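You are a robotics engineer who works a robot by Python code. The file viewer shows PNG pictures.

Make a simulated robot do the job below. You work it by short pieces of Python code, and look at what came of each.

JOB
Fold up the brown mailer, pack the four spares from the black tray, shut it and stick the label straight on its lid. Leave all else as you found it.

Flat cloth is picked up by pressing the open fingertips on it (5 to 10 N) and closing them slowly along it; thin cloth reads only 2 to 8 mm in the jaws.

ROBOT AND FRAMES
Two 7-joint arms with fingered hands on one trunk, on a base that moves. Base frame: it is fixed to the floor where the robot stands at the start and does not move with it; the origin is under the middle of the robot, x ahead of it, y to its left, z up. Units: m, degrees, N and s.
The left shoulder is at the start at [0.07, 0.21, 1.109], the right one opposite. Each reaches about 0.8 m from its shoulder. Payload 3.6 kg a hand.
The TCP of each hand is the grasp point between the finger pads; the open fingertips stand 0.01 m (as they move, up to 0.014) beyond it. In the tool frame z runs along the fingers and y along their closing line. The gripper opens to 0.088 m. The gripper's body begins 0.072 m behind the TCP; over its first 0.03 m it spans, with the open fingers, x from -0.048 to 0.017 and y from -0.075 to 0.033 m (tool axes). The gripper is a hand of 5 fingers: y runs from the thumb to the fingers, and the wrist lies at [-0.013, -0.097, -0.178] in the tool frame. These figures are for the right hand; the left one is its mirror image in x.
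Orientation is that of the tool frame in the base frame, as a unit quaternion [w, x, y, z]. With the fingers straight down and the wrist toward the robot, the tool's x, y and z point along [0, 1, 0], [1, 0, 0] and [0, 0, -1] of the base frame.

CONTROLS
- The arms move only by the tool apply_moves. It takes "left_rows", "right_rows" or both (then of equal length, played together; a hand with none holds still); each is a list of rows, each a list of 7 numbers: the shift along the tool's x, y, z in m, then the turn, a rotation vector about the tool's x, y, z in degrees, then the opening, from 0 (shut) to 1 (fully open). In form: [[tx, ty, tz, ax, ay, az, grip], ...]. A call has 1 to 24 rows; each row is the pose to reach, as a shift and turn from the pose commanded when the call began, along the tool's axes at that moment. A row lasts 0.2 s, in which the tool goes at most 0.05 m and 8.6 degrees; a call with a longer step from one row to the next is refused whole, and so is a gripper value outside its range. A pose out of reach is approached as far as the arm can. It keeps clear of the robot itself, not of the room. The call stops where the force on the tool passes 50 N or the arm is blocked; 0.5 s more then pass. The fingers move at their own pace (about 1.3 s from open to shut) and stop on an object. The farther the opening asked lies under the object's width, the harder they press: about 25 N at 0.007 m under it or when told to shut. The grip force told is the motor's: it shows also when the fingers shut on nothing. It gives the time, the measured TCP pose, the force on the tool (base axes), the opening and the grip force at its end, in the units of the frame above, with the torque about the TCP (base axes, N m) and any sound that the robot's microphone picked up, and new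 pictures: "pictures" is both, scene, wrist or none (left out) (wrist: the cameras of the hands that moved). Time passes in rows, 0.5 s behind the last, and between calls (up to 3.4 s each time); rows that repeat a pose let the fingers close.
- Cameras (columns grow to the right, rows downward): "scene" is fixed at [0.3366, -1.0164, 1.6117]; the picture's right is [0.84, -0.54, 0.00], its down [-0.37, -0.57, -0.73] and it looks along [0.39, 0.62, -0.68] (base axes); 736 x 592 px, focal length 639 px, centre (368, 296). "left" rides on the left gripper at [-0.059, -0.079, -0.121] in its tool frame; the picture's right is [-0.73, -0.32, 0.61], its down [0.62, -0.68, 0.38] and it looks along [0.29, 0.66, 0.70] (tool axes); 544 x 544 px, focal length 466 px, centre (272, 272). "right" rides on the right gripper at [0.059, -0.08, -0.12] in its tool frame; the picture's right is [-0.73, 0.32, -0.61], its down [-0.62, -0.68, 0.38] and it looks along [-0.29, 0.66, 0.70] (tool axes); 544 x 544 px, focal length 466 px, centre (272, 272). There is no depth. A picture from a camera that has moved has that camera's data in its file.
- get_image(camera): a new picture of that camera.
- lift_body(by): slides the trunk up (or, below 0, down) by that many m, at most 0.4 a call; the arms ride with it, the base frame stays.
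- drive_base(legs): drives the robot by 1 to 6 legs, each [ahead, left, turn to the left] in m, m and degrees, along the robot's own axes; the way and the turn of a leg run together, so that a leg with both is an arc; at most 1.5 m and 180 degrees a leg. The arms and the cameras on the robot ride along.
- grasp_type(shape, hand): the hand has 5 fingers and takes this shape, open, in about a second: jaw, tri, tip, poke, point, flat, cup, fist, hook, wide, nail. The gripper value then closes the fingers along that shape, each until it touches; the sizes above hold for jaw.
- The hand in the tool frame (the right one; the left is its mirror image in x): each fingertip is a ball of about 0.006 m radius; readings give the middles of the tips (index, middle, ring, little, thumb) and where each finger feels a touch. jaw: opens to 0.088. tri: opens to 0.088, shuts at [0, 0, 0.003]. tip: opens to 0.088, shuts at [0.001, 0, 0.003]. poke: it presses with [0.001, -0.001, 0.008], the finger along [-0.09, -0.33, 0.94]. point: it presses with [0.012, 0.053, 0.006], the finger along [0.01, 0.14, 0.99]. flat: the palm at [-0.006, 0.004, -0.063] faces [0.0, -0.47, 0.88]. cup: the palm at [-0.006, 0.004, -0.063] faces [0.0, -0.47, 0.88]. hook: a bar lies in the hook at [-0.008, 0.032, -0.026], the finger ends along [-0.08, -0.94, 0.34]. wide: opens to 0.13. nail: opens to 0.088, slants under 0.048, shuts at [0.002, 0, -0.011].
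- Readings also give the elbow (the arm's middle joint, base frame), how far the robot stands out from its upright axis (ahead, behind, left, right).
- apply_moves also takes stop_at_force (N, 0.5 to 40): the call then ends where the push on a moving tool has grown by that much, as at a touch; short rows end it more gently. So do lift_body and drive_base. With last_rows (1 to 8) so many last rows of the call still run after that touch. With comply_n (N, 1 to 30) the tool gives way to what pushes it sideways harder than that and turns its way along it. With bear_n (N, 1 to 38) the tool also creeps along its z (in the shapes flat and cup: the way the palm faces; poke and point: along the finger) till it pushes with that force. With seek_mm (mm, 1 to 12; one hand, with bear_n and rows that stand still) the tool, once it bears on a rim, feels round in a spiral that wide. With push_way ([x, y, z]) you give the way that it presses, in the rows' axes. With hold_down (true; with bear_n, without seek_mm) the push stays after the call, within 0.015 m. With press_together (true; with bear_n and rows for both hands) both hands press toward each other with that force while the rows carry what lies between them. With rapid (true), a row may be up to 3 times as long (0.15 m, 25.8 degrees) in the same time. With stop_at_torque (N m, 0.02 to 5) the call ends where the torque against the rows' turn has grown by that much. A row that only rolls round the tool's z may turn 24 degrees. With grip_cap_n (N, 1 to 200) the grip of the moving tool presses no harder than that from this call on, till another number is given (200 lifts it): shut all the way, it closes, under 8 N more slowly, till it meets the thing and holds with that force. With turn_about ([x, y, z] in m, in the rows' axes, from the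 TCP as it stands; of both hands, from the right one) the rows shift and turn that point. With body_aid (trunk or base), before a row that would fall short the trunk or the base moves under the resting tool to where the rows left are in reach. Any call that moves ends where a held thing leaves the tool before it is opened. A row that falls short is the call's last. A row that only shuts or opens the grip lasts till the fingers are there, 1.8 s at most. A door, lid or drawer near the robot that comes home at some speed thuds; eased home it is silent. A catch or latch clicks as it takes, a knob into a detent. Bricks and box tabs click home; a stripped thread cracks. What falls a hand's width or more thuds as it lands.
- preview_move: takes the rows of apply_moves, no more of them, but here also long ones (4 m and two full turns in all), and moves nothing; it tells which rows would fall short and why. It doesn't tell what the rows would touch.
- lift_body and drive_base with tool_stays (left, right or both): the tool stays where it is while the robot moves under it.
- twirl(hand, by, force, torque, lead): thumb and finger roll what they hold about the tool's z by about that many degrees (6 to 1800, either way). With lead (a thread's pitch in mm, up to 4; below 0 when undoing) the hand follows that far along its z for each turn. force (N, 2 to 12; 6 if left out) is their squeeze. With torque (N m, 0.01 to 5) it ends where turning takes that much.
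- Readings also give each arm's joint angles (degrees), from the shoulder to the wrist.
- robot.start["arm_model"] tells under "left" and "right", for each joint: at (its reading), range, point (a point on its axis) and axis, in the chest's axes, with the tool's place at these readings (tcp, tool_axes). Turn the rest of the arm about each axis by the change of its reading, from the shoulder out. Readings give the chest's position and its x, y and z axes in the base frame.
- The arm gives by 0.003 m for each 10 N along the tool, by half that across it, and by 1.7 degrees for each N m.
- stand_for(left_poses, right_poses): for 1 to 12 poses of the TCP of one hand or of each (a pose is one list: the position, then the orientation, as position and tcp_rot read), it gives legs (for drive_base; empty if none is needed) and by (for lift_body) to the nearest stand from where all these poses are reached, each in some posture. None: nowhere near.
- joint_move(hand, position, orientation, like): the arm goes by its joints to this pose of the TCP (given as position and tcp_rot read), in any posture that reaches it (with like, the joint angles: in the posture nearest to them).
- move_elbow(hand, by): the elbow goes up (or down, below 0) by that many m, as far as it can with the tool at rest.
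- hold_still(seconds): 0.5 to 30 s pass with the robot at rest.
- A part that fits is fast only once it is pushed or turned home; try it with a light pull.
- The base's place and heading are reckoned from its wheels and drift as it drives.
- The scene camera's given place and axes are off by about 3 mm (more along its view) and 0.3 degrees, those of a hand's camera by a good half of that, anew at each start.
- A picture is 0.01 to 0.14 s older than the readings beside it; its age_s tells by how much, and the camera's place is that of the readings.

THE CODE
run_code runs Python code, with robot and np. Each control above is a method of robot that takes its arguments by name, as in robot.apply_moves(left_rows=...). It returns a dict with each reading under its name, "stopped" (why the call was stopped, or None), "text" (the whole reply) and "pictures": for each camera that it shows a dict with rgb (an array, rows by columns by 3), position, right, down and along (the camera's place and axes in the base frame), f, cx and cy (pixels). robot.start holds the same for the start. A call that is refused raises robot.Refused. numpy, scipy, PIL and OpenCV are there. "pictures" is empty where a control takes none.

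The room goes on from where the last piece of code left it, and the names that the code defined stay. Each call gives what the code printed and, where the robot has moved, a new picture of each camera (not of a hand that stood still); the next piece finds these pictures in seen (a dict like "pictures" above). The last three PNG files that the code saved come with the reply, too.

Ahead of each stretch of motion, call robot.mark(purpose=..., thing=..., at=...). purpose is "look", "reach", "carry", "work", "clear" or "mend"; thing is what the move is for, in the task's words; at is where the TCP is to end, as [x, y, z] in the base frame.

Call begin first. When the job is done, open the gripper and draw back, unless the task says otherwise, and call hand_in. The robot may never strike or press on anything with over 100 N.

Request:
begin()

```text
The code runs in /workdir/runs/start0.
t: 0.0
left_position: [0.5703, 0.0125, 1.1248]
left_tcp_rot: [-0.001, 0.707, 0.707, 0.0]
left_ft_force: [0.0, 0.0, -0.1]
left_torque: [0.03, -0.02, 0.0]
left_grip_width: 0.0877
left_finger_force: 0.1
left_shape: jaw
left_fingertips: [[-0.0053, 0.0492, 0.0013], [0.0084, 0.0493, 0.003], [0.023, 0.05, 0.0005], [0.0359, 0.0483, -0.0161], [0.0004, -0.0497, 0.0004]]
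left_joint angles: [120.6, 18.4, -96.6, 84.4, -95.3, 80.8, -113.2]
left_elbow: [0.3312, 0.2775, 1.2602]
right_position: [0.3457, -0.4367, 1.0226]
right_tcp_rot: [-0.001, 0.707, 0.707, 0.0]
right_ft_force: [-0.1, 0.3, 0.4]
right_torque: [0.06, 0.03, -0.02]
right_grip_width: 0.0879
right_finger_force: 0.0
right_shape: jaw
right_fingertips: [[0.0051, 0.0495, 0.0017], [-0.0091, 0.0506, 0.003], [-0.0228, 0.0506, -0.0001], [-0.0357, 0.0482, -0.0158], [0.0003, -0.0506, 0.0006]]
right_joint angles: [-62.6, 68.2, 90.2, 129.0, 87.3, -80.9, 17.4]
right_elbow: [-0.007, -0.5068, 1.0691]
trunk travel left (down, up): [-0.644, 0.296]
robot x, y, heading: [-0.0014, 0.0023, 0.2]
stands out: [0.634, 0.267, 0.344, 0.566]
chest position: [0.002, -0.0011, 1.109]
chest axes: [[1.0, 0.0, -0.002], [0.0, 1.0, 0.0014], [0.002, -0.0014, 1.0]]
at 0 s; pictures: scene, right, left
```

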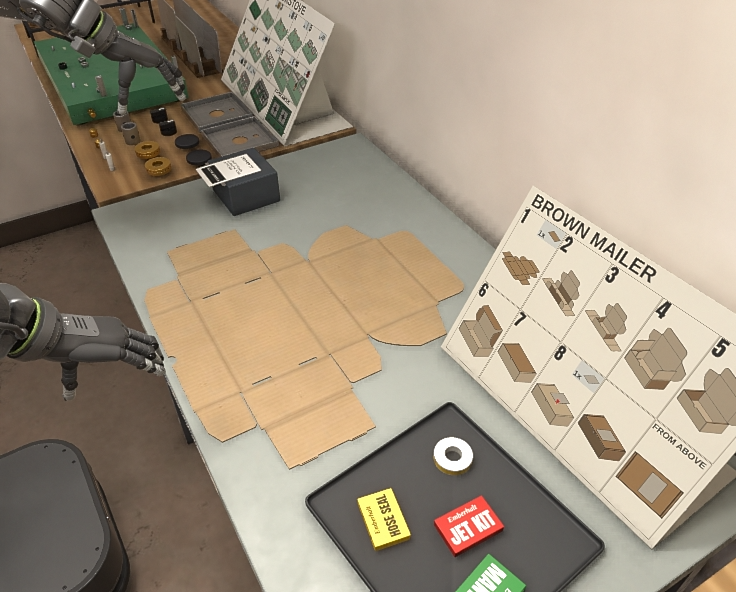

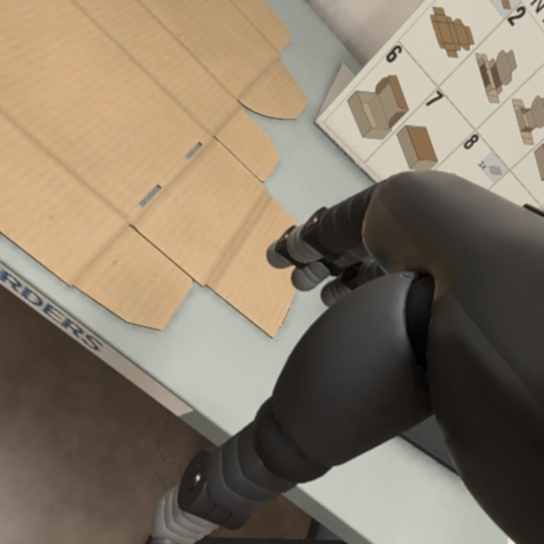

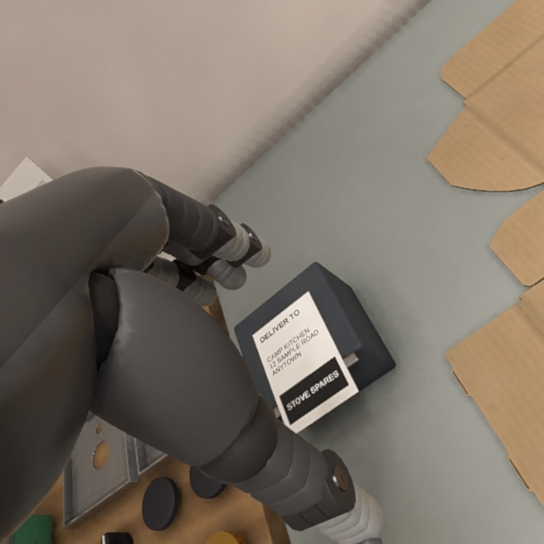

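```python
from PIL import Image
import cv2, json
print(robot.start.keys())
P=robot.start['pictures']
for k,v in P.items():
    print(k,{a:(b if a!='rgb' else b.shape) for a,b in v.items()})
def crop(p,x0,y0,x1,y1,s,name):
    im=Image.fromarray(p['rgb'] if isinstance(p,dict) else p).crop((x0,y0,x1,y1)).resize((int((x1-x0)*s),int((y1-y0)*s)),Image.BICUBIC)
    im.save(name)
crop(P['scene'],430,175,736,560,3.5,'a.png')
crop(P['scene'],130,200,480,480,4,'b.png')
crop(P['right'],300,0,544,240,4,'c.png')
print(json.dumps(robot.start['arm_model'],default=str))
```

```text
dict_keys(['stopped', 'text', 't', 'left_position', 'left_tcp_rot', 'left_ft_force', 'left_torque', 'left_grip_width', 'left_finger_force', 'left_shape', 'left_fingertips', 'left_joint angles', 'left_elbow', 'right_position', 'right_tcp_rot', 'right_ft_force', 'right_torque', 'right_grip_width', 'right_finger_force', 'right_shape', 'right_fingertips', 'right_joint angles', 'right_elbow', 'trunk travel left (down, up)', 'robot x, y, heading', 'stands out', 'chest position', 'chest axes', 'pictures', 'arm_model'])
scene {'position': array([ 0.3366, -1.0164,  1.6117]), 'right': array([ 0.8424, -0.5388,  0.    ]), 'down': array([-0.3673, -0.5743, -0.7316]), 'along': array([ 0.3942,  0.6163, -0.6817]), 'f': 639.3, 'cx': 368.0, 'cy': 296.0, 'age_s': 0.09, 'rgb': (592, 736, 3)}
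right {'position': array([ 0.266 , -0.3786,  1.1426]), 'right': array([ 0.3229, -0.7264,  0.6067]), 'down': array([-0.6823, -0.6229, -0.3827]), 'along': array([ 0.6559, -0.2904, -0.6967]), 'f': 466.3, 'cx': 272.0, 'cy': 272.0, 'age_s': 0.108, 'rgb': (544, 544, 3)}
left {'position': array([ 0.4898, -0.0465,  1.2457]), 'right': array([-0.3238, -0.7243, -0.6087]), 'down': array([-0.6803,  0.6253, -0.3822]), 'along': array([ 0.6574,  0.2904, -0.6953]), 'f': 466.3, 'cx': 272.0, 'cy': 272.0, 'age_s': 0.11, 'rgb': (544, 544, 3)}
{"left": {"at": [120.64, 18.38, -96.62, 84.41, -95.28, 80.84, -113.17], "range": [[-66.0, 170.0], [-23.0, 147.0], [-147.0, 147.0], [2.0, 144.0], [-164.0, 164.0], [-81.0, 81.0], [-172.0, 172.0]], "point": [[0.0678, 0.144, 0.0001], [0.0678, 0.2119, 0.0], [0.1429, 0.241, 0.0446], [0.3275, 0.2814, 0.1505], [0.3881, 0.2087, 0.1746], [0.4685, 0.029, 0.1963], [0.5017, 0.029, 0.1524]], "axis": [[0.0, -1.0, 0.0014], [-0.5114, 0.0012, 0.8593], [-0.8155, -0.3161, -0.4849], [0.4767, 0.1082, -0.8724], [-0.4061, 0.9073, -0.1094], [0.7324, 0.3947, 0.5547], [-0.6041, 0.0012, 0.7969]], "slides": [false, false, false, false, false, false, false], "tcp": [0.5659, 0.0162, 0.0187], "tool_axes": [[-0.0004, 1.0, -0.0017], [1.0, 0.0004, 0.0029], [0.0029, -0.0017, -1.0]]}, "right": {"at": [-62.65, 68.16, 90.22, 129.04, 87.25, -80.91, 17.41], "range": [[-66.0, 170.0], [-23.0, 147.0], [-147.0, 147.0], [2.0, 144.0], [-164.0, 164.0], [-81.0, 81.0], [-172.0, 172.0]], "point": [[0.0678, -0.1408, 0.0005], [0.0678, -0.2087, 0.0006], [0.0374, -0.2941, -0.0151], [-0.0095, -0.5043, -0.0391], [0.0769, -0.5045, 0.0063], [0.2445, -0.4458, 0.094], [0.2777, -0.4459, 0.0502]], "axis": [[0.0, -1.0, 0.0014], [-0.4612, 0.0013, 0.8873], [-0.33, -0.9285, -0.1702], [-0.4644, 0.0027, 0.8856], [0.8462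, 0.2964, 0.4429], [0.2387, -0.9538, 0.1823], [0.6041, -0.0011, -0.7969]], "slides": [false, false, false, false, false, false, false], "tcp": [0.3419, -0.4335, -0.0836], "tool_axes": [[-0.0003, 1.0, -0.0016], [1.0, 0.0003, 0.0029], [0.0029, -0.0016, -1.0]]}}
at 0 s; pictures: a.png, b.png, c.png
```

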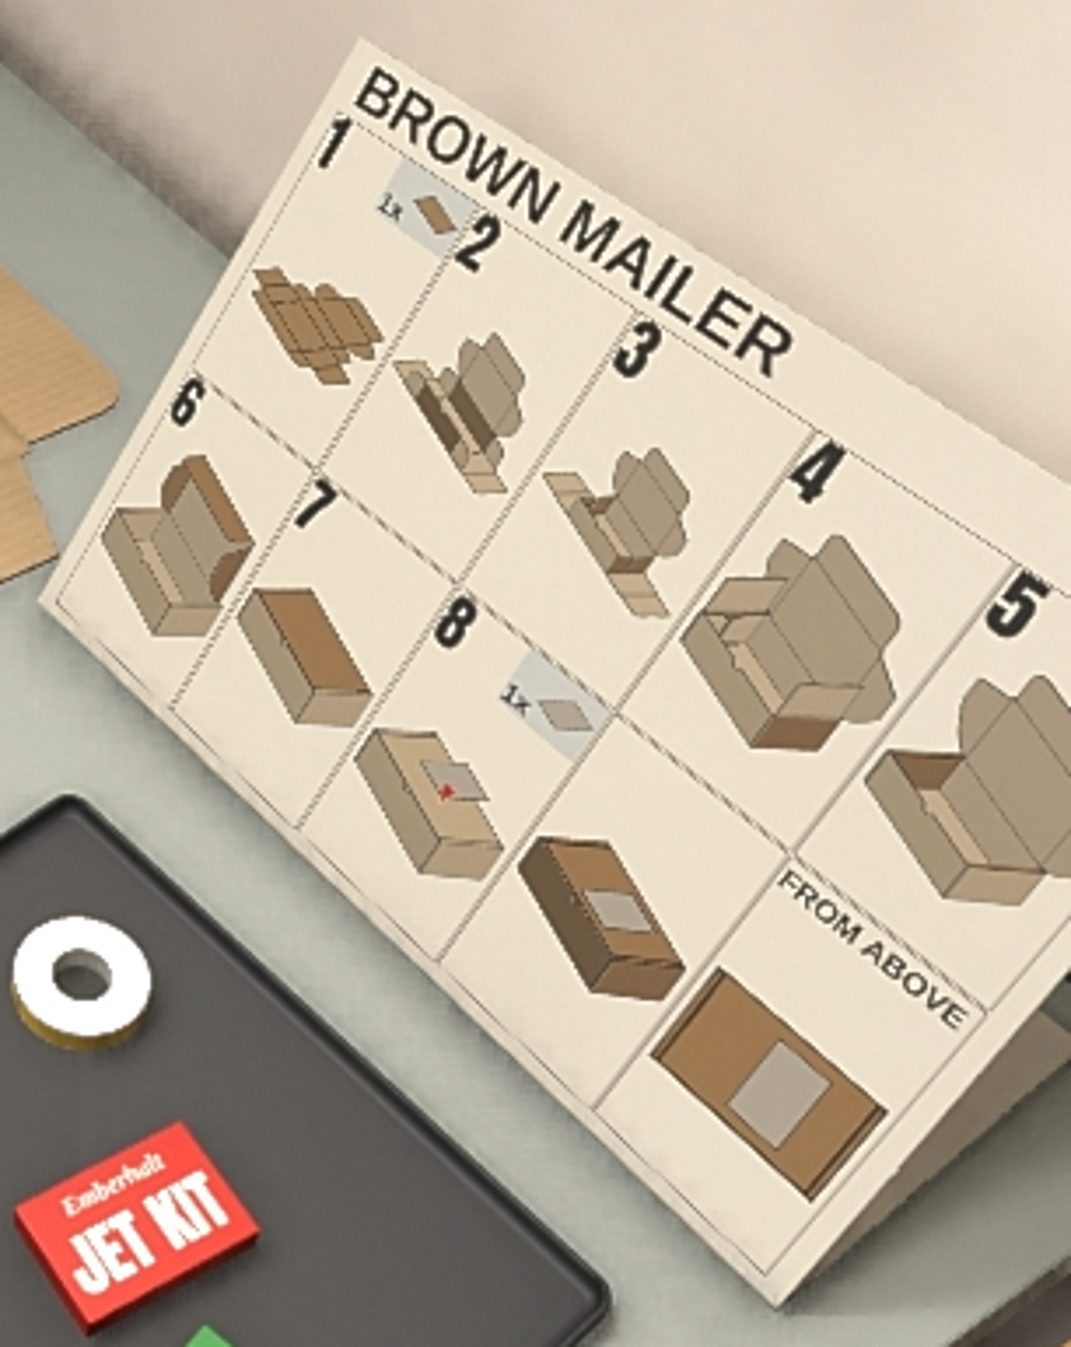

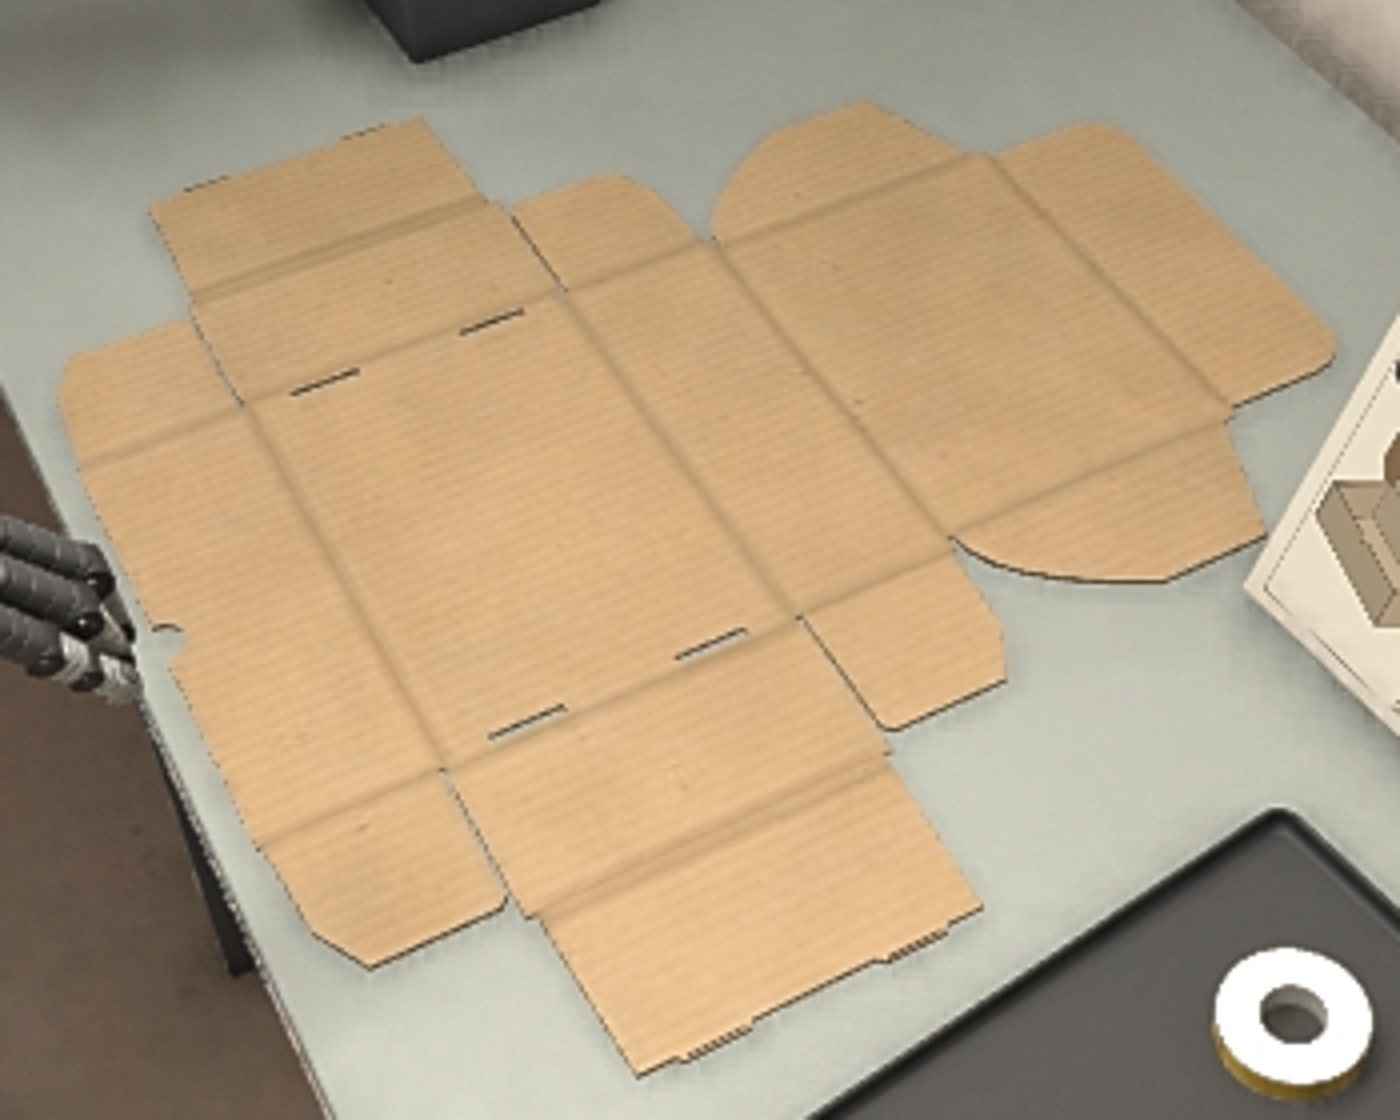

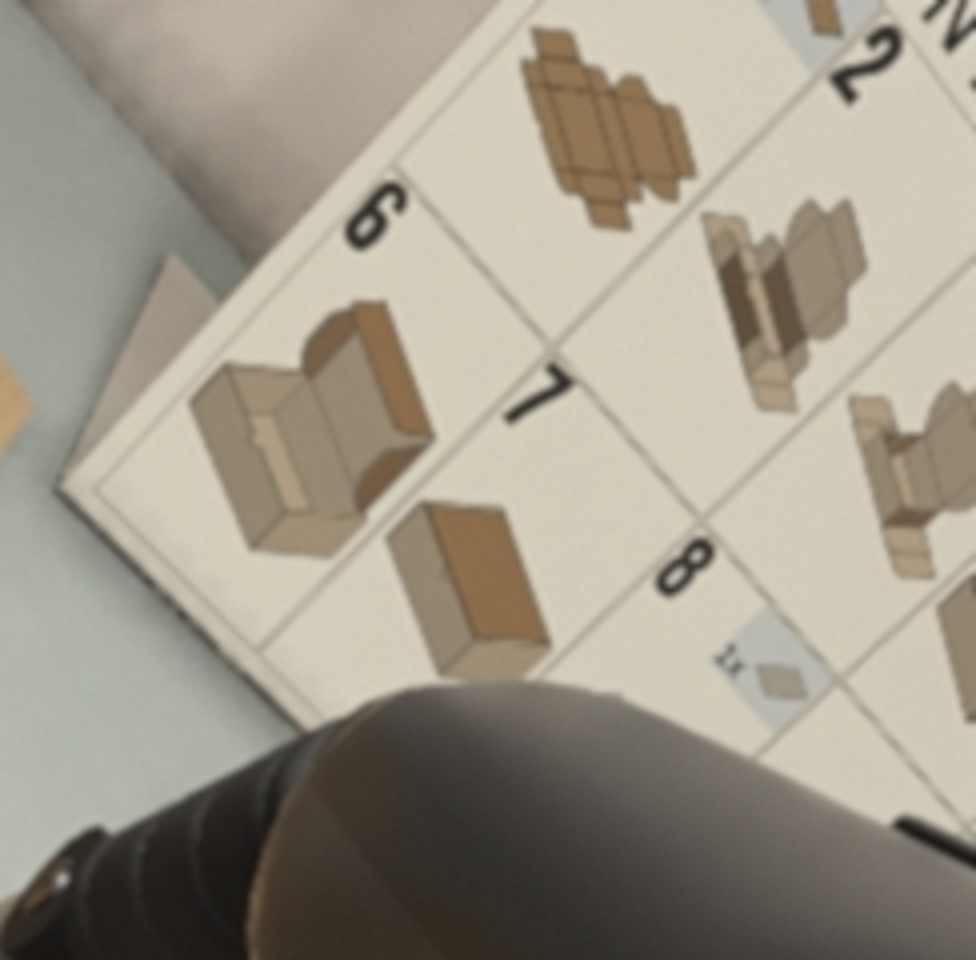

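```python
def ray(p,u,v):
    d=np.array(p['along'])+np.array(p['right'])*(u-p['cx'])/p['f']+np.array(p['down'])*(v-p['cy'])/p['f']
    return np.array(p['position'],float),d/np.linalg.norm(d)
def onz(p,u,v,z):
    o,d=ray(p,u,v); return o+d*(z-o[2])/d[2]
def proj(p,X):
    X=np.asarray(X,float)-np.array(p['position']); 
    zc=X@np.array(p['along'])
    return np.stack([p['cx']+p['f']*(X@np.array(p['right']))/zc,p['cy']+p['f']*(X@np.array(p['down']))/zc],-1)
def tri(*obs):
    A=np.zeros((3,3));b=np.zeros(3);R=[]
    for p,u,v in obs:
        o,d=ray(p,u,v);M=np.eye(3)-np.outer(d,d);A+=M;b+=M@o;R.append((o,M))
    X=np.linalg.solve(A,b)
    return X,[round(float(np.linalg.norm(M@(X-o))),4) for o,M in R]
np.set_printoptions(precision=4,suppress=True,linewidth=160)
crop(P['right'],0,0,340,360,4,'a.png')
crop(P['left'],220,0,544,544,2.6,'b.png')
crop(P['scene'],180,130,300,230,10,'c.png')
```

```text
at 0 s; pictures: a.png, b.png, c.png
```

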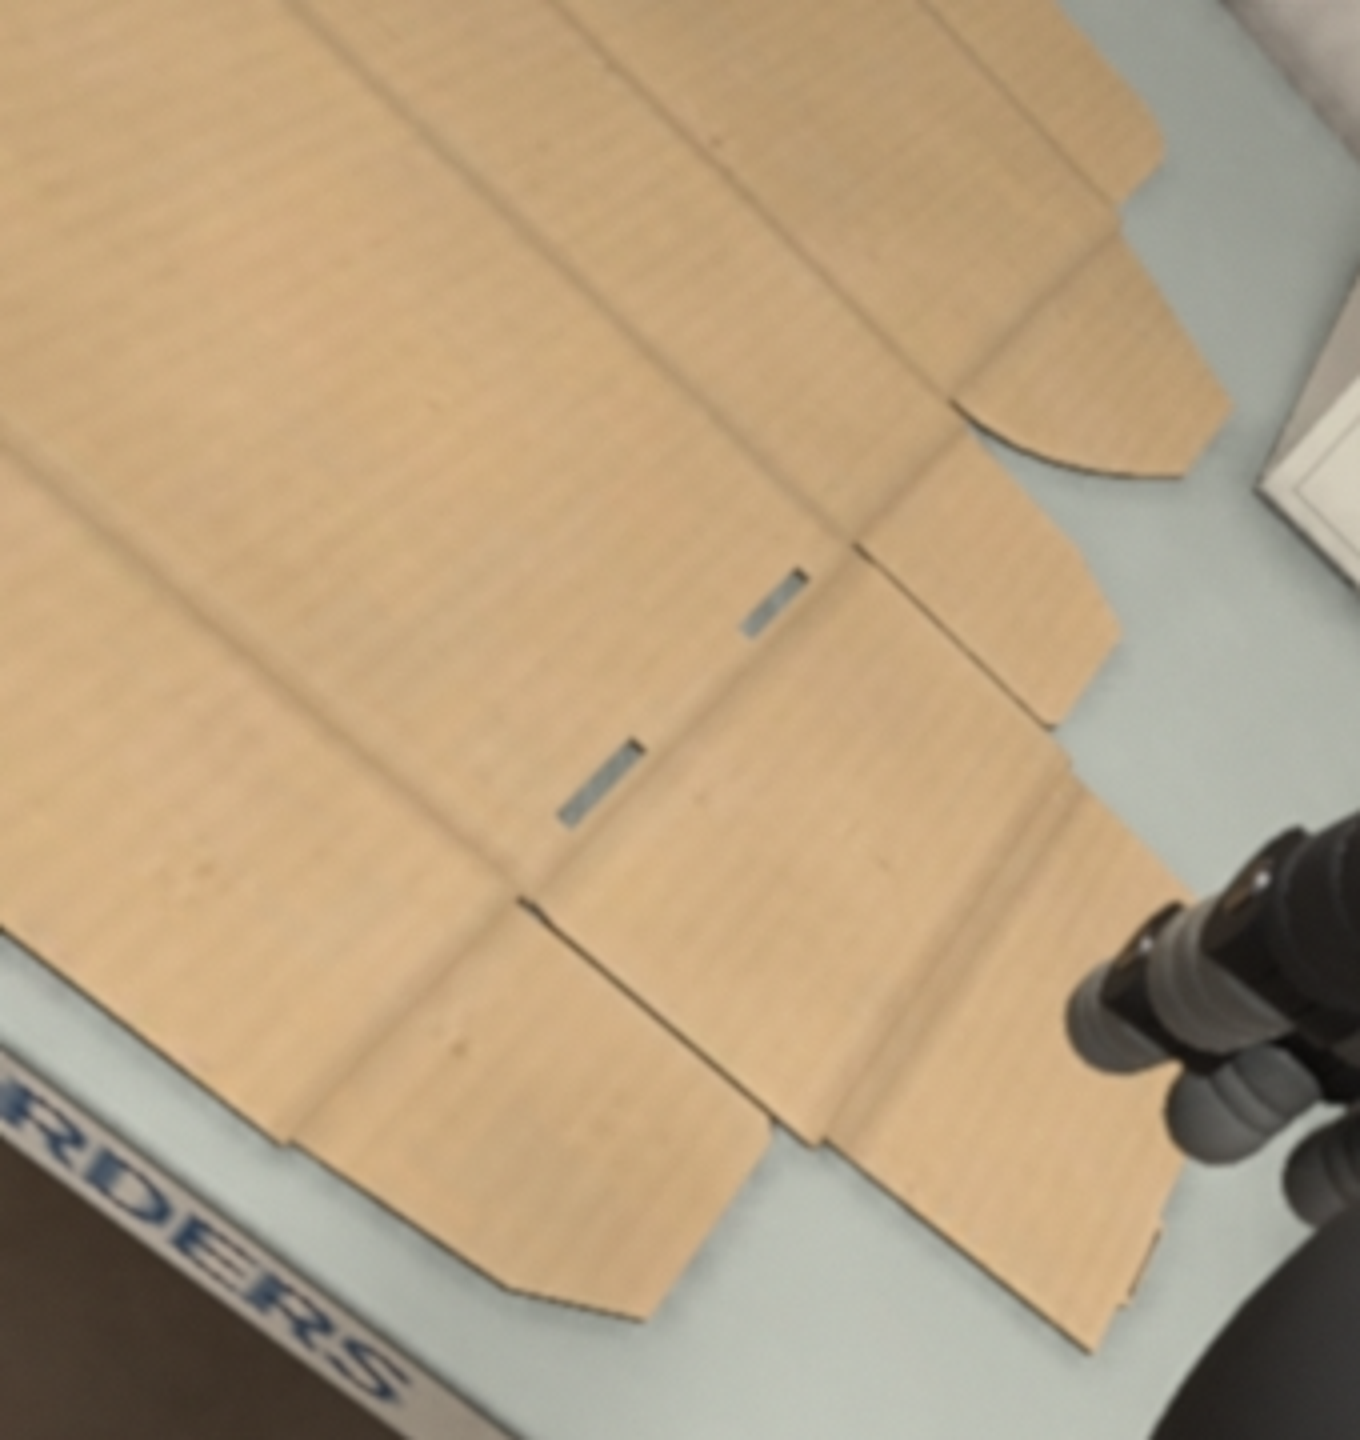

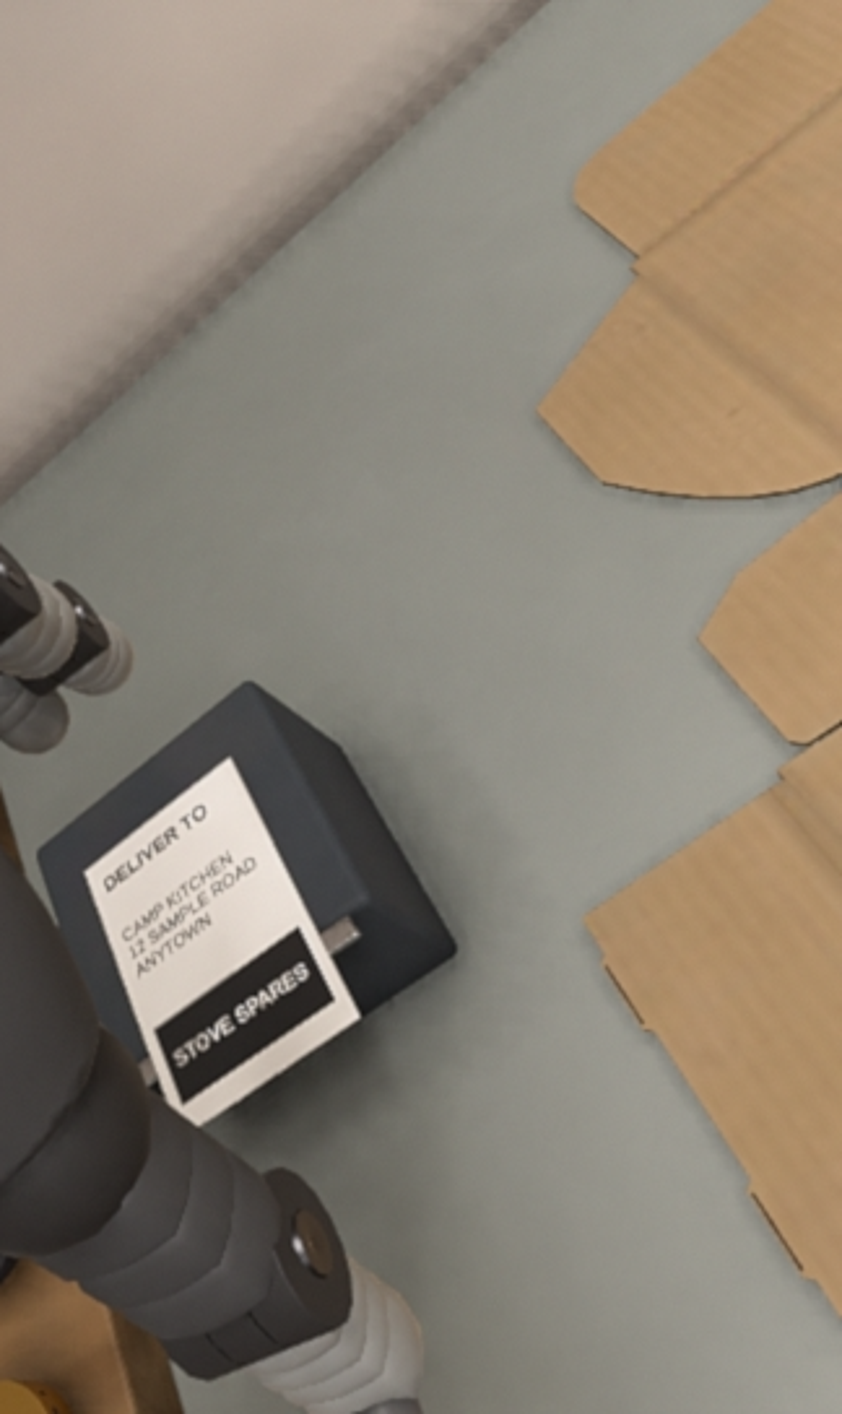

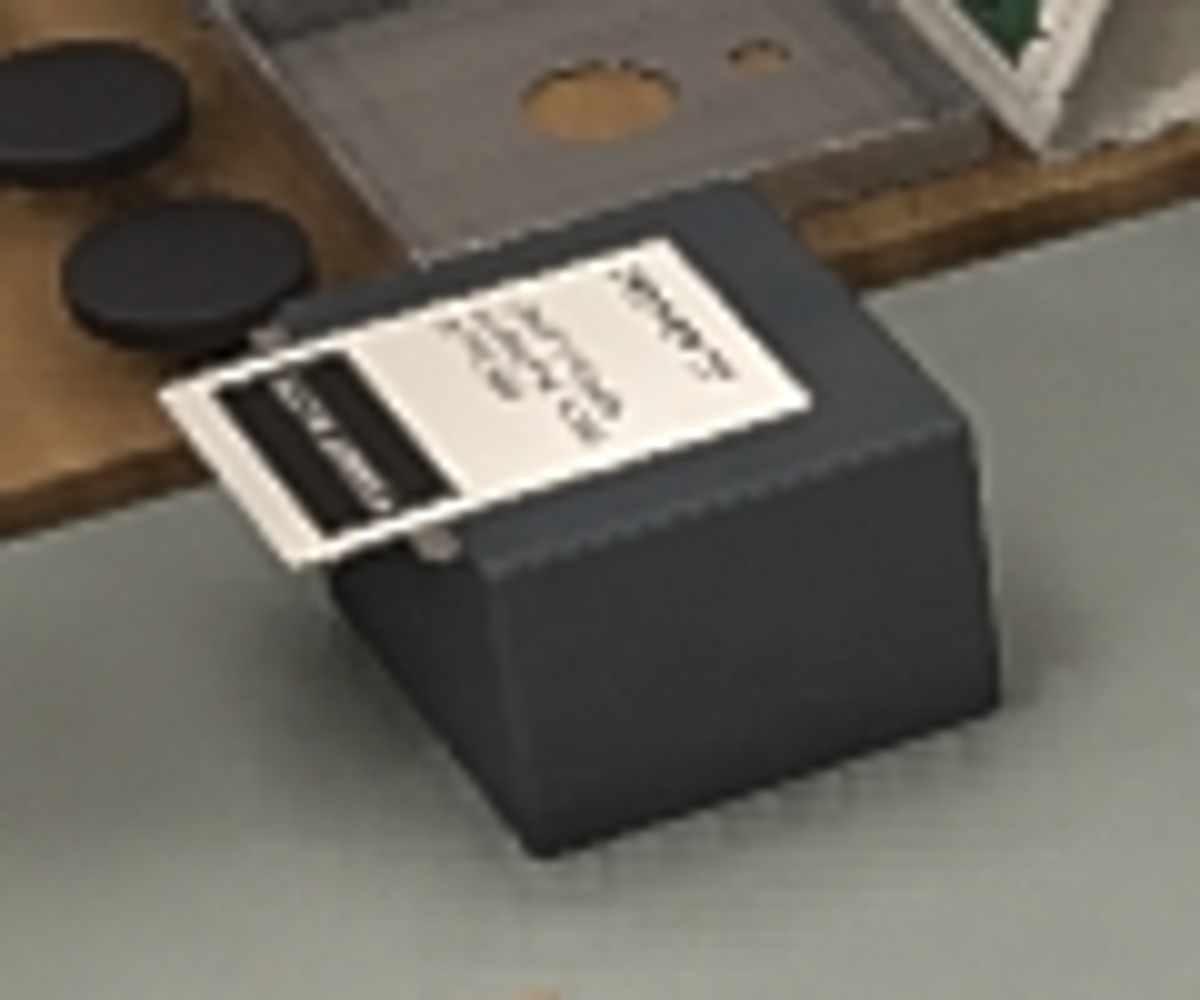

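```python
S,Rr,Lf=P['scene'],P['right'],P['left']
sb=lambda u,v:(S,130+u/4,200+v/4)
ra=lambda u,v:(Rr,u/4,v/4)
lb=lambda u,v:(Lf,220+u/2.6,v/2.6)
sc=lambda u,v:(S,180+u/10,130+v/10)
pairs={'FRcorner':(sb(441,769),ra(520,897)),'BRcorner':(sb(799,617),ra(853,543)),'lidR0':(sb(952,538),ra(951,400)),
'dustR1':(sb(1166,580),ra(1183,474)),'dustR2':(sb(1266,537),ra(1232,404)),'innerRfront':(sb(638,1075),ra(1090,1350)),'earFR':(sb(371,967),ra(645,1319)),'earFR2':(sb(316,935),ra(509,1287)),
'earBR':(sb(1006,680),ra(1121,634)),'frontR':(sb(258,850),ra(285,1145)),'slot1':(sb(527,722),ra(601,783)),'slot2':(sb(711,645),ra(775,603)),
'innerLback':(sb(422,117),lb(585,918)),'dustL2':(sb(868,100),lb(538,409)),'lidL1':(sb(985,154),lb(636,262)),'earBL':(sb(620,172),lb(698,637)),
'lab_fr':(sc(810,402),lb(231,757)),'lab_fl':(sc(662,238),lb(84,872)),'lab_nr':(sc(296,568),lb(360,1017)),'lab_nl':(sc(158,390),lb(197,1128)),
'disp_bot':(sc(540,858),lb(456,952)),'disp_top':(sc(965,415),lb(249,682))}
for k,v in pairs.items(): print(k,*tri(*v))
```

```text
FRcorner [ 0.5064 -0.3804  0.8209] [0.0007, 0.0007]
BRcorner [ 0.6643 -0.3865  0.82  ] [0.0007, 0.0007]
lidR0 [ 0.7422 -0.3822  0.8198] [0.0005, 0.0005]
dustR1 [ 0.8044 -0.4514  0.8196] [0.001, 0.001]
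dustR2 [ 0.8558 -0.4534  0.8198] [0.0, 0.0]
innerRfront [ 0.5085 -0.5418  0.8193] [0.0007, 0.0007]
earFR [ 0.447  -0.4493  0.8193] [0.0009, 0.0009]
earFR2 [ 0.4358 -0.4244  0.8182] [0.0006, 0.0006]
earBR [ 0.7177 -0.4609  0.8199] [0.0008, 0.0008]
frontR [ 0.432  -0.3773  0.8193] [0.0006, 0.0006]
slot1 [ 0.5446 -0.3776  0.821 ] [0.0012, 0.0012]
slot2 [ 0.6258 -0.3811  0.8208] [0.0009, 0.0009]
innerLback [0.6709 0.0094 0.823 ] [0.0016, 0.0016]
dustL2 [ 0.8696 -0.1012  0.8228] [0.0018, 0.0018]
lidL1 [ 0.896  -0.1714  0.8236] [0.001, 0.001]
earBL [ 0.7356 -0.083   0.8205] [0.0024, 0.0024]
lab_fr [0.7687 0.0729 0.8964] [0.0008, 0.0008]
lab_fl [0.7709 0.1505 0.896 ] [0.0006, 0.0006]
lab_nr [0.6556 0.0764 0.8937] [0.0011, 0.0011]
lab_nl [0.6535 0.1426 0.9011] [0.0012, 0.0012]
disp_bot [0.6884 0.0558 0.8218] [0.0012, 0.0012]
disp_top [0.7939 0.0527 0.8947] [0.0014, 0.0014]
at 0 s; pictures: none, as the robot has not moved
```

```python
def ortho(p,z,x0,x1,y0,y1,res=0.0005,name=None,grid=0.05):
    # picture: up=+x, left=+y
    H=int((x1-x0)/res);W=int((y1-y0)/res)
    xs=x1-(np.arange(H)+.5)*res; ys=y1-(np.arange(W)+.5)*res
    X=np.stack(np.broadcast_arrays(xs[:,None],ys[None,:],z),-1)
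    uv=proj(p,X).astype(np.float32)-0.5
    im=cv2.remap(p['rgb'],uv[...,0],uv[...,1],cv2.INTER_CUBIC)
    im=np.ascontiguousarray(im)
    if grid:
        for x in np.arange(np.ceil(x0/grid)*grid,x1,grid):
            r=int((x1-x)/res); cv2.line(im,(0,r),(14,r),(255,0,0),1); cv2.putText(im,'%.2f'%x,(16,r+4),0,0.45,(255,0,0),1)
            for y in np.arange(np.ceil(y0/grid)*grid,y1,grid):
                c=int((y1-y)/res); cv2.drawMarker(im,(c,r),(0,0,255),cv2.MARKER_CROSS,6,1)
        for y in np.arange(np.ceil(y0/grid)*grid,y1,grid):
            c=int((y1-y)/res); cv2.putText(im,'%.2f'%y,(c-18,14),0,0.45,(255,0,0),1)
    if name: Image.fromarray(im).save(name)
    return im
_=ortho(S,0.8205,0.35,1.05,-0.62,0.08,0.0005,'a.png')
_=ortho(S,0.8205,0.3,1.15,-1.1,0.3,0.001,'b.png')
_=ortho(Rr,0.8205,0.35,1.05,-0.62,0.08,0.0005,'c.png')
```

```text
at 0 s; pictures: a.png, b.png, c.png
```

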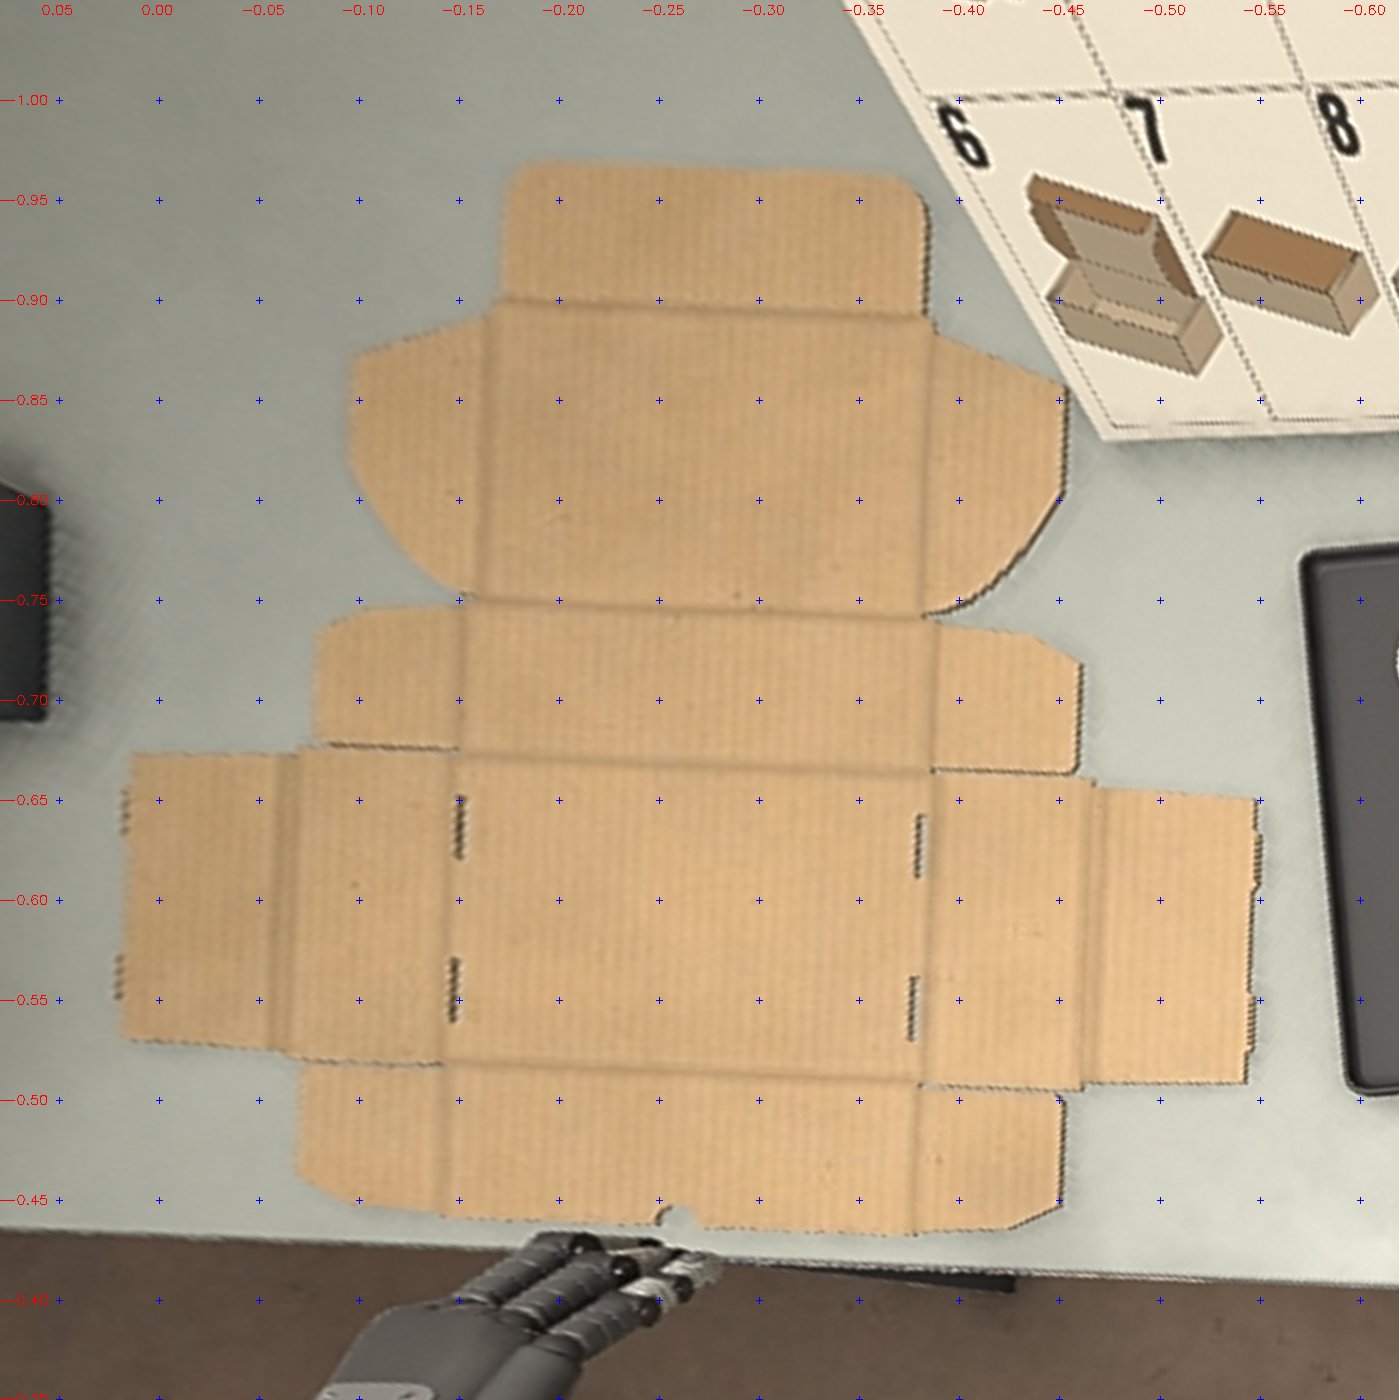

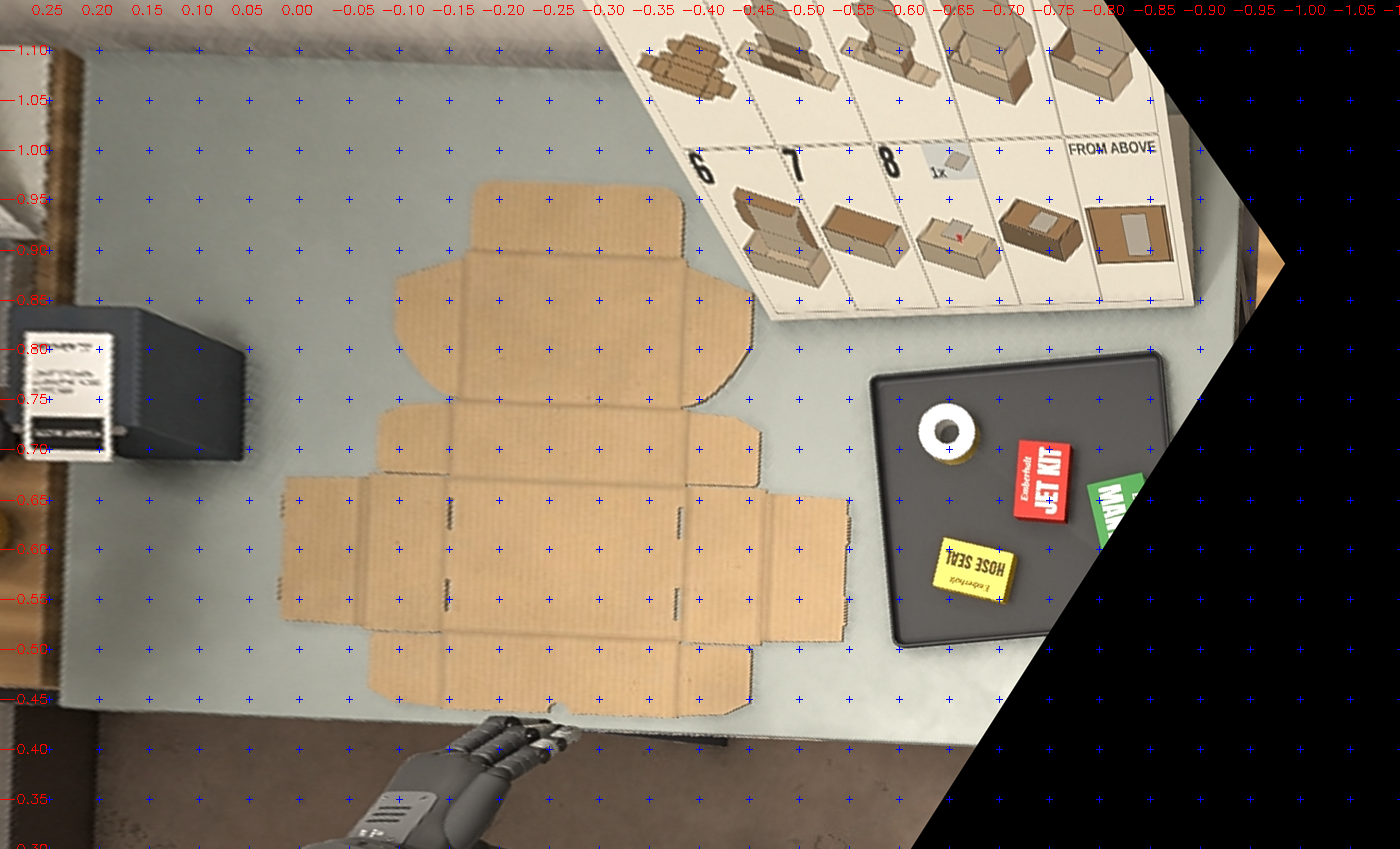

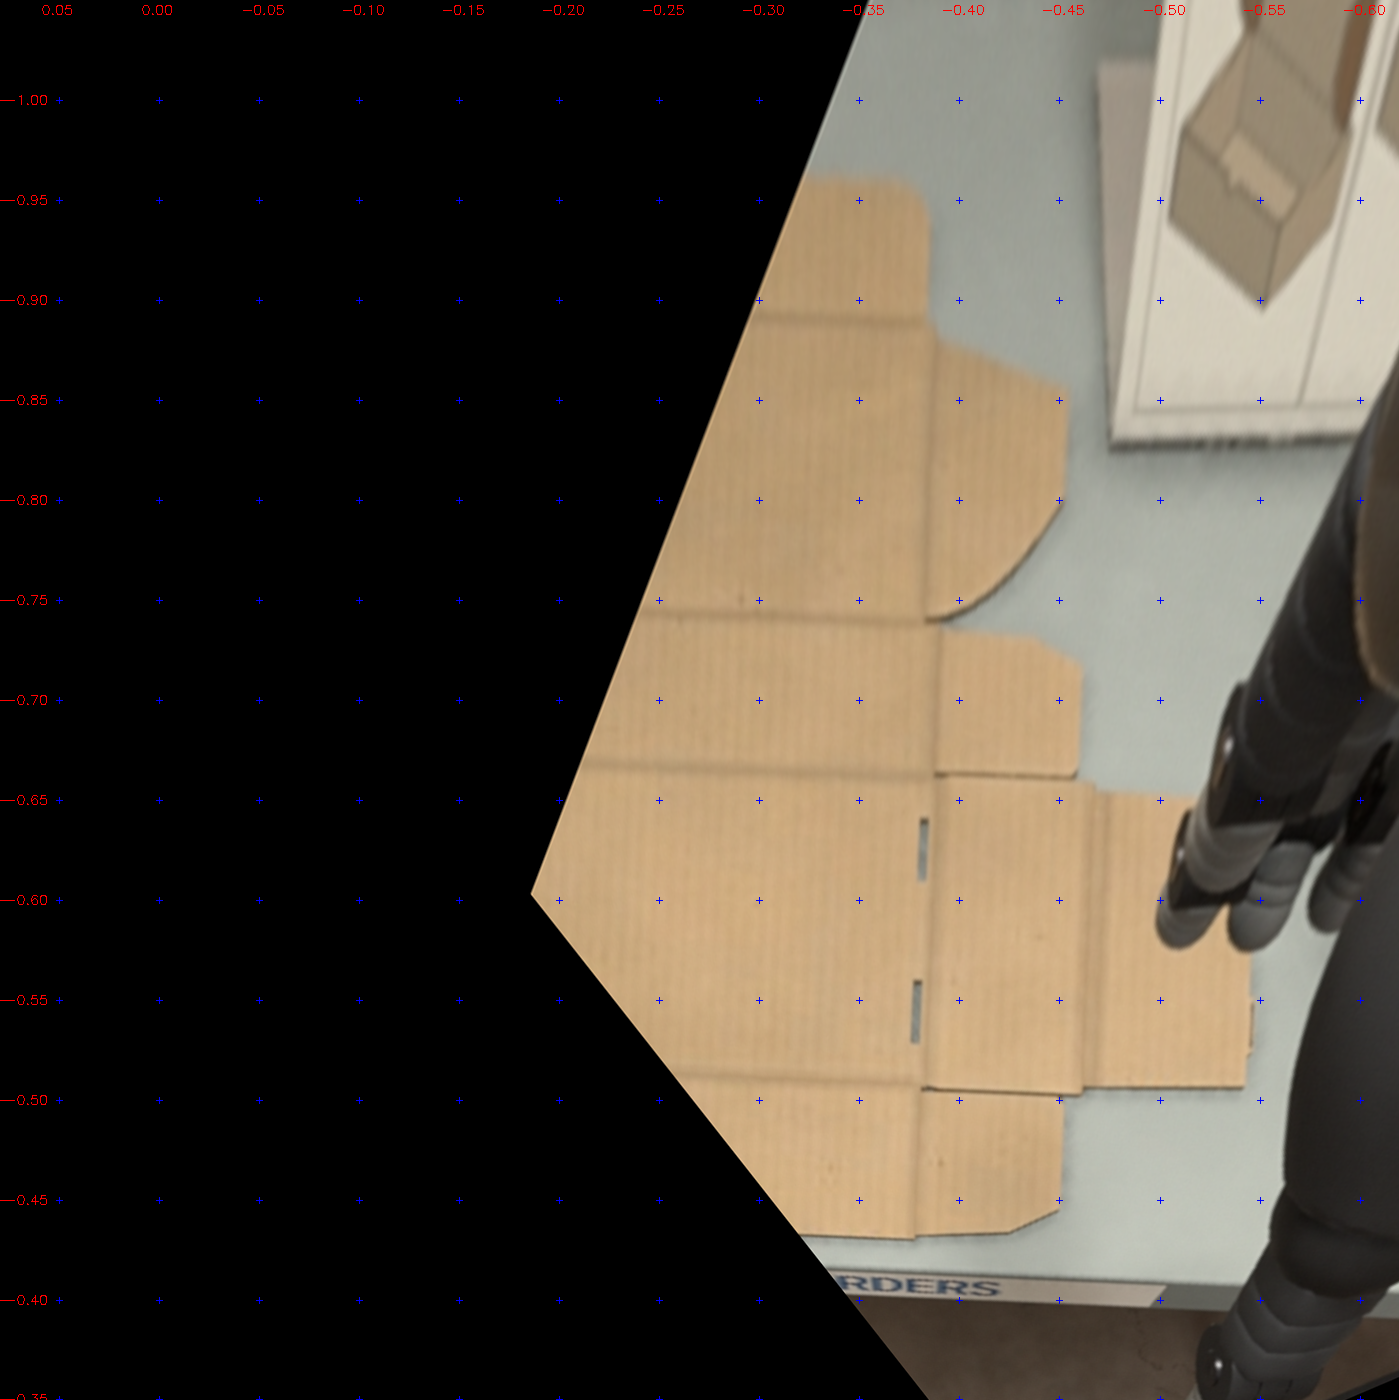

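```python
from scipy.spatial.transform import Rotation as Rot, Slerp
from scipy.optimize import least_squares
def q2R(q): return Rot.from_quat([q[1],q[2],q[3],q[0]]).as_matrix()
def R2q(R):
    q=Rot.from_matrix(R).as_quat(); return [float(q[3]),float(q[0]),float(q[1]),float(q[2])]
def RX(a): return Rot.from_euler('x',a,degrees=True).as_matrix()
def RY(a): return Rot.from_euler('y',a,degrees=True).as_matrix()
def RZ(a): return Rot.from_euler('z',a,degrees=True).as_matrix()
RD=np.array([[0,1,0],[1,0,0],[0,0,-1.]])
AM=robot.start['arm_model']
def rodr(a,t):
    K=np.array([[0,-a[2],a[1]],[a[2],0,-a[0]],[-a[1],a[0],0]]); return np.eye(3)+np.sin(t)*K+(1-np.cos(t))*K@K
def fk(h,q,full=False):
    m=AM[h];R=np.eye(3);t=np.zeros(3);pts=[];axs=[]
    for i in range(7):
        a=np.array(m['axis'][i]);a=a/np.linalg.norm(a);p=np.array(m['point'][i])
        pts.append(R@p+t);axs.append(R@a)
        Ri=rodr(a,np.radians(q[i]-m['at'][i]))
        t=R@(p-Ri@p)+t;R=R@Ri
    T=np.array(m['tool_axes']).T
    out=(R@np.array(m['tcp'])+t,R@T)
    return out+(np.array(pts),np.array(axs)) if full else out
def ik(h,p,R,chest,q0=None,iters=80):
    m=AM[h];lo,hi=np.array(m['range']).T
    mid=(lo+hi)/2;half=(hi-lo)/2
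    q=np.array(q0 if q0 is not None else ([20,35,0,90,0,0,0]),float)
    p=np.array(p)-chest
    for it in range(iters):
        pp,RR,pts,axs=fk(h,q,True)
        e=np.r_[p-pp,0.2*Rot.from_matrix(R@RR.T).as_rotvec()]
        J=np.vstack([np.cross(axs,pp-pts).T,0.2*axs.T])
        Ji=J.T@np.linalg.inv(J@J.T+1e-4*np.eye(6))
        s=(q-mid)/half
        g=-np.sign(s)*np.abs(s)**3*0.3*(it<iters-8)
        dq=Ji@e+(np.eye(7)-Ji@J)@g
        n=np.abs(dq).max()
        if n>0.3:dq*=0.3/n
        q=np.clip(q+np.degrees(dq),lo,hi)
    return q,np.linalg.norm(e),np.min(np.minimum(q-lo,hi-q))
print(fk('right',AM['right']['at']))
for z in (0,0.25,0.3):
    print(z,onz(S,188,443,z),onz(S,95,450,z),onz(S,128,570,z),onz(S,60,440,z))
crop(S,0,270,200,420,6,'a.png')
crop(S,0,0,220,150,6,'b.png')
# box frame
BX={'c':np.array([0.5905,-0.2655,0.8205]),'yaw':-2.4}
def B(u,v,w=0): return BX['c']+RZ(BX['yaw'])@np.array([u,v,w])
def toB(X): return RZ(BX['yaw']).T@(np.array(X)-BX['c'])
def orthoB(p,w,u0,u1,v0,v1,res=0.0005,name=None,grid=0.05):
    H=int((u1-u0)/res);W=int((v1-v0)/res)
    xs=u1-(np.arange(H)+.5)*res; ys=v1-(np.arange(W)+.5)*res
    X=np.stack(np.broadcast_arrays(xs[:,None],ys[None,:],w),-1)@RZ(BX['yaw']).T+BX['c']
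    uv=proj(p,X).astype(np.float32)-0.5
    im=np.ascontiguousarray(cv2.remap(p['rgb'],uv[...,0],uv[...,1],cv2.INTER_CUBIC))
    for x in np.arange(np.ceil(u0/grid)*grid,u1,grid):
        r=int((u1-x)/res); cv2.putText(im,'%.2f'%x,(2,r+4),0,0.45,(255,0,0),1)
        for y in np.arange(np.ceil(v0/grid)*grid,v1,grid):
            c=int((v1-y)/res); cv2.drawMarker(im,(c,r),(0,0,255),cv2.MARKER_CROSS,6,1)
    for y in np.arange(np.ceil(v0/grid)*grid,v1,grid):
        c=int((v1-y)/res); cv2.putText(im,'%.2f'%y,(c-18,14),0,0.45,(255,0,0),1)
    if name: Image.fromarray(im).save(name)
    return im
_=orthoB(S,0,-0.2,0.4,-0.3,0.3,0.0005,'c.png')
```

```text
(array([ 0.3419, -0.4335, -0.0836]), array([[-0.0003,  1.    ,  0.0029],
       [ 1.    ,  0.0003, -0.0016],
       [-0.0016,  0.0029, -1.    ]]))
0 [ 0.4742  0.1895 -0.    ] [0.2351 0.3137 0.    ] [ 0.2079 -0.0894  0.    ] [0.1569 0.405  0.    ]
0.25 [0.4528 0.0025 0.25  ] [0.2509 0.1074 0.25  ] [ 0.2279 -0.2332  0.25  ] [0.1848 0.1845 0.25  ]
0.3 [ 0.4486 -0.0349  0.3   ] [0.254  0.0661 0.3   ] [ 0.2319 -0.262   0.3   ] [0.1903 0.1404 0.3   ]
at 0 s; pictures: a.png, b.png, c.png
```

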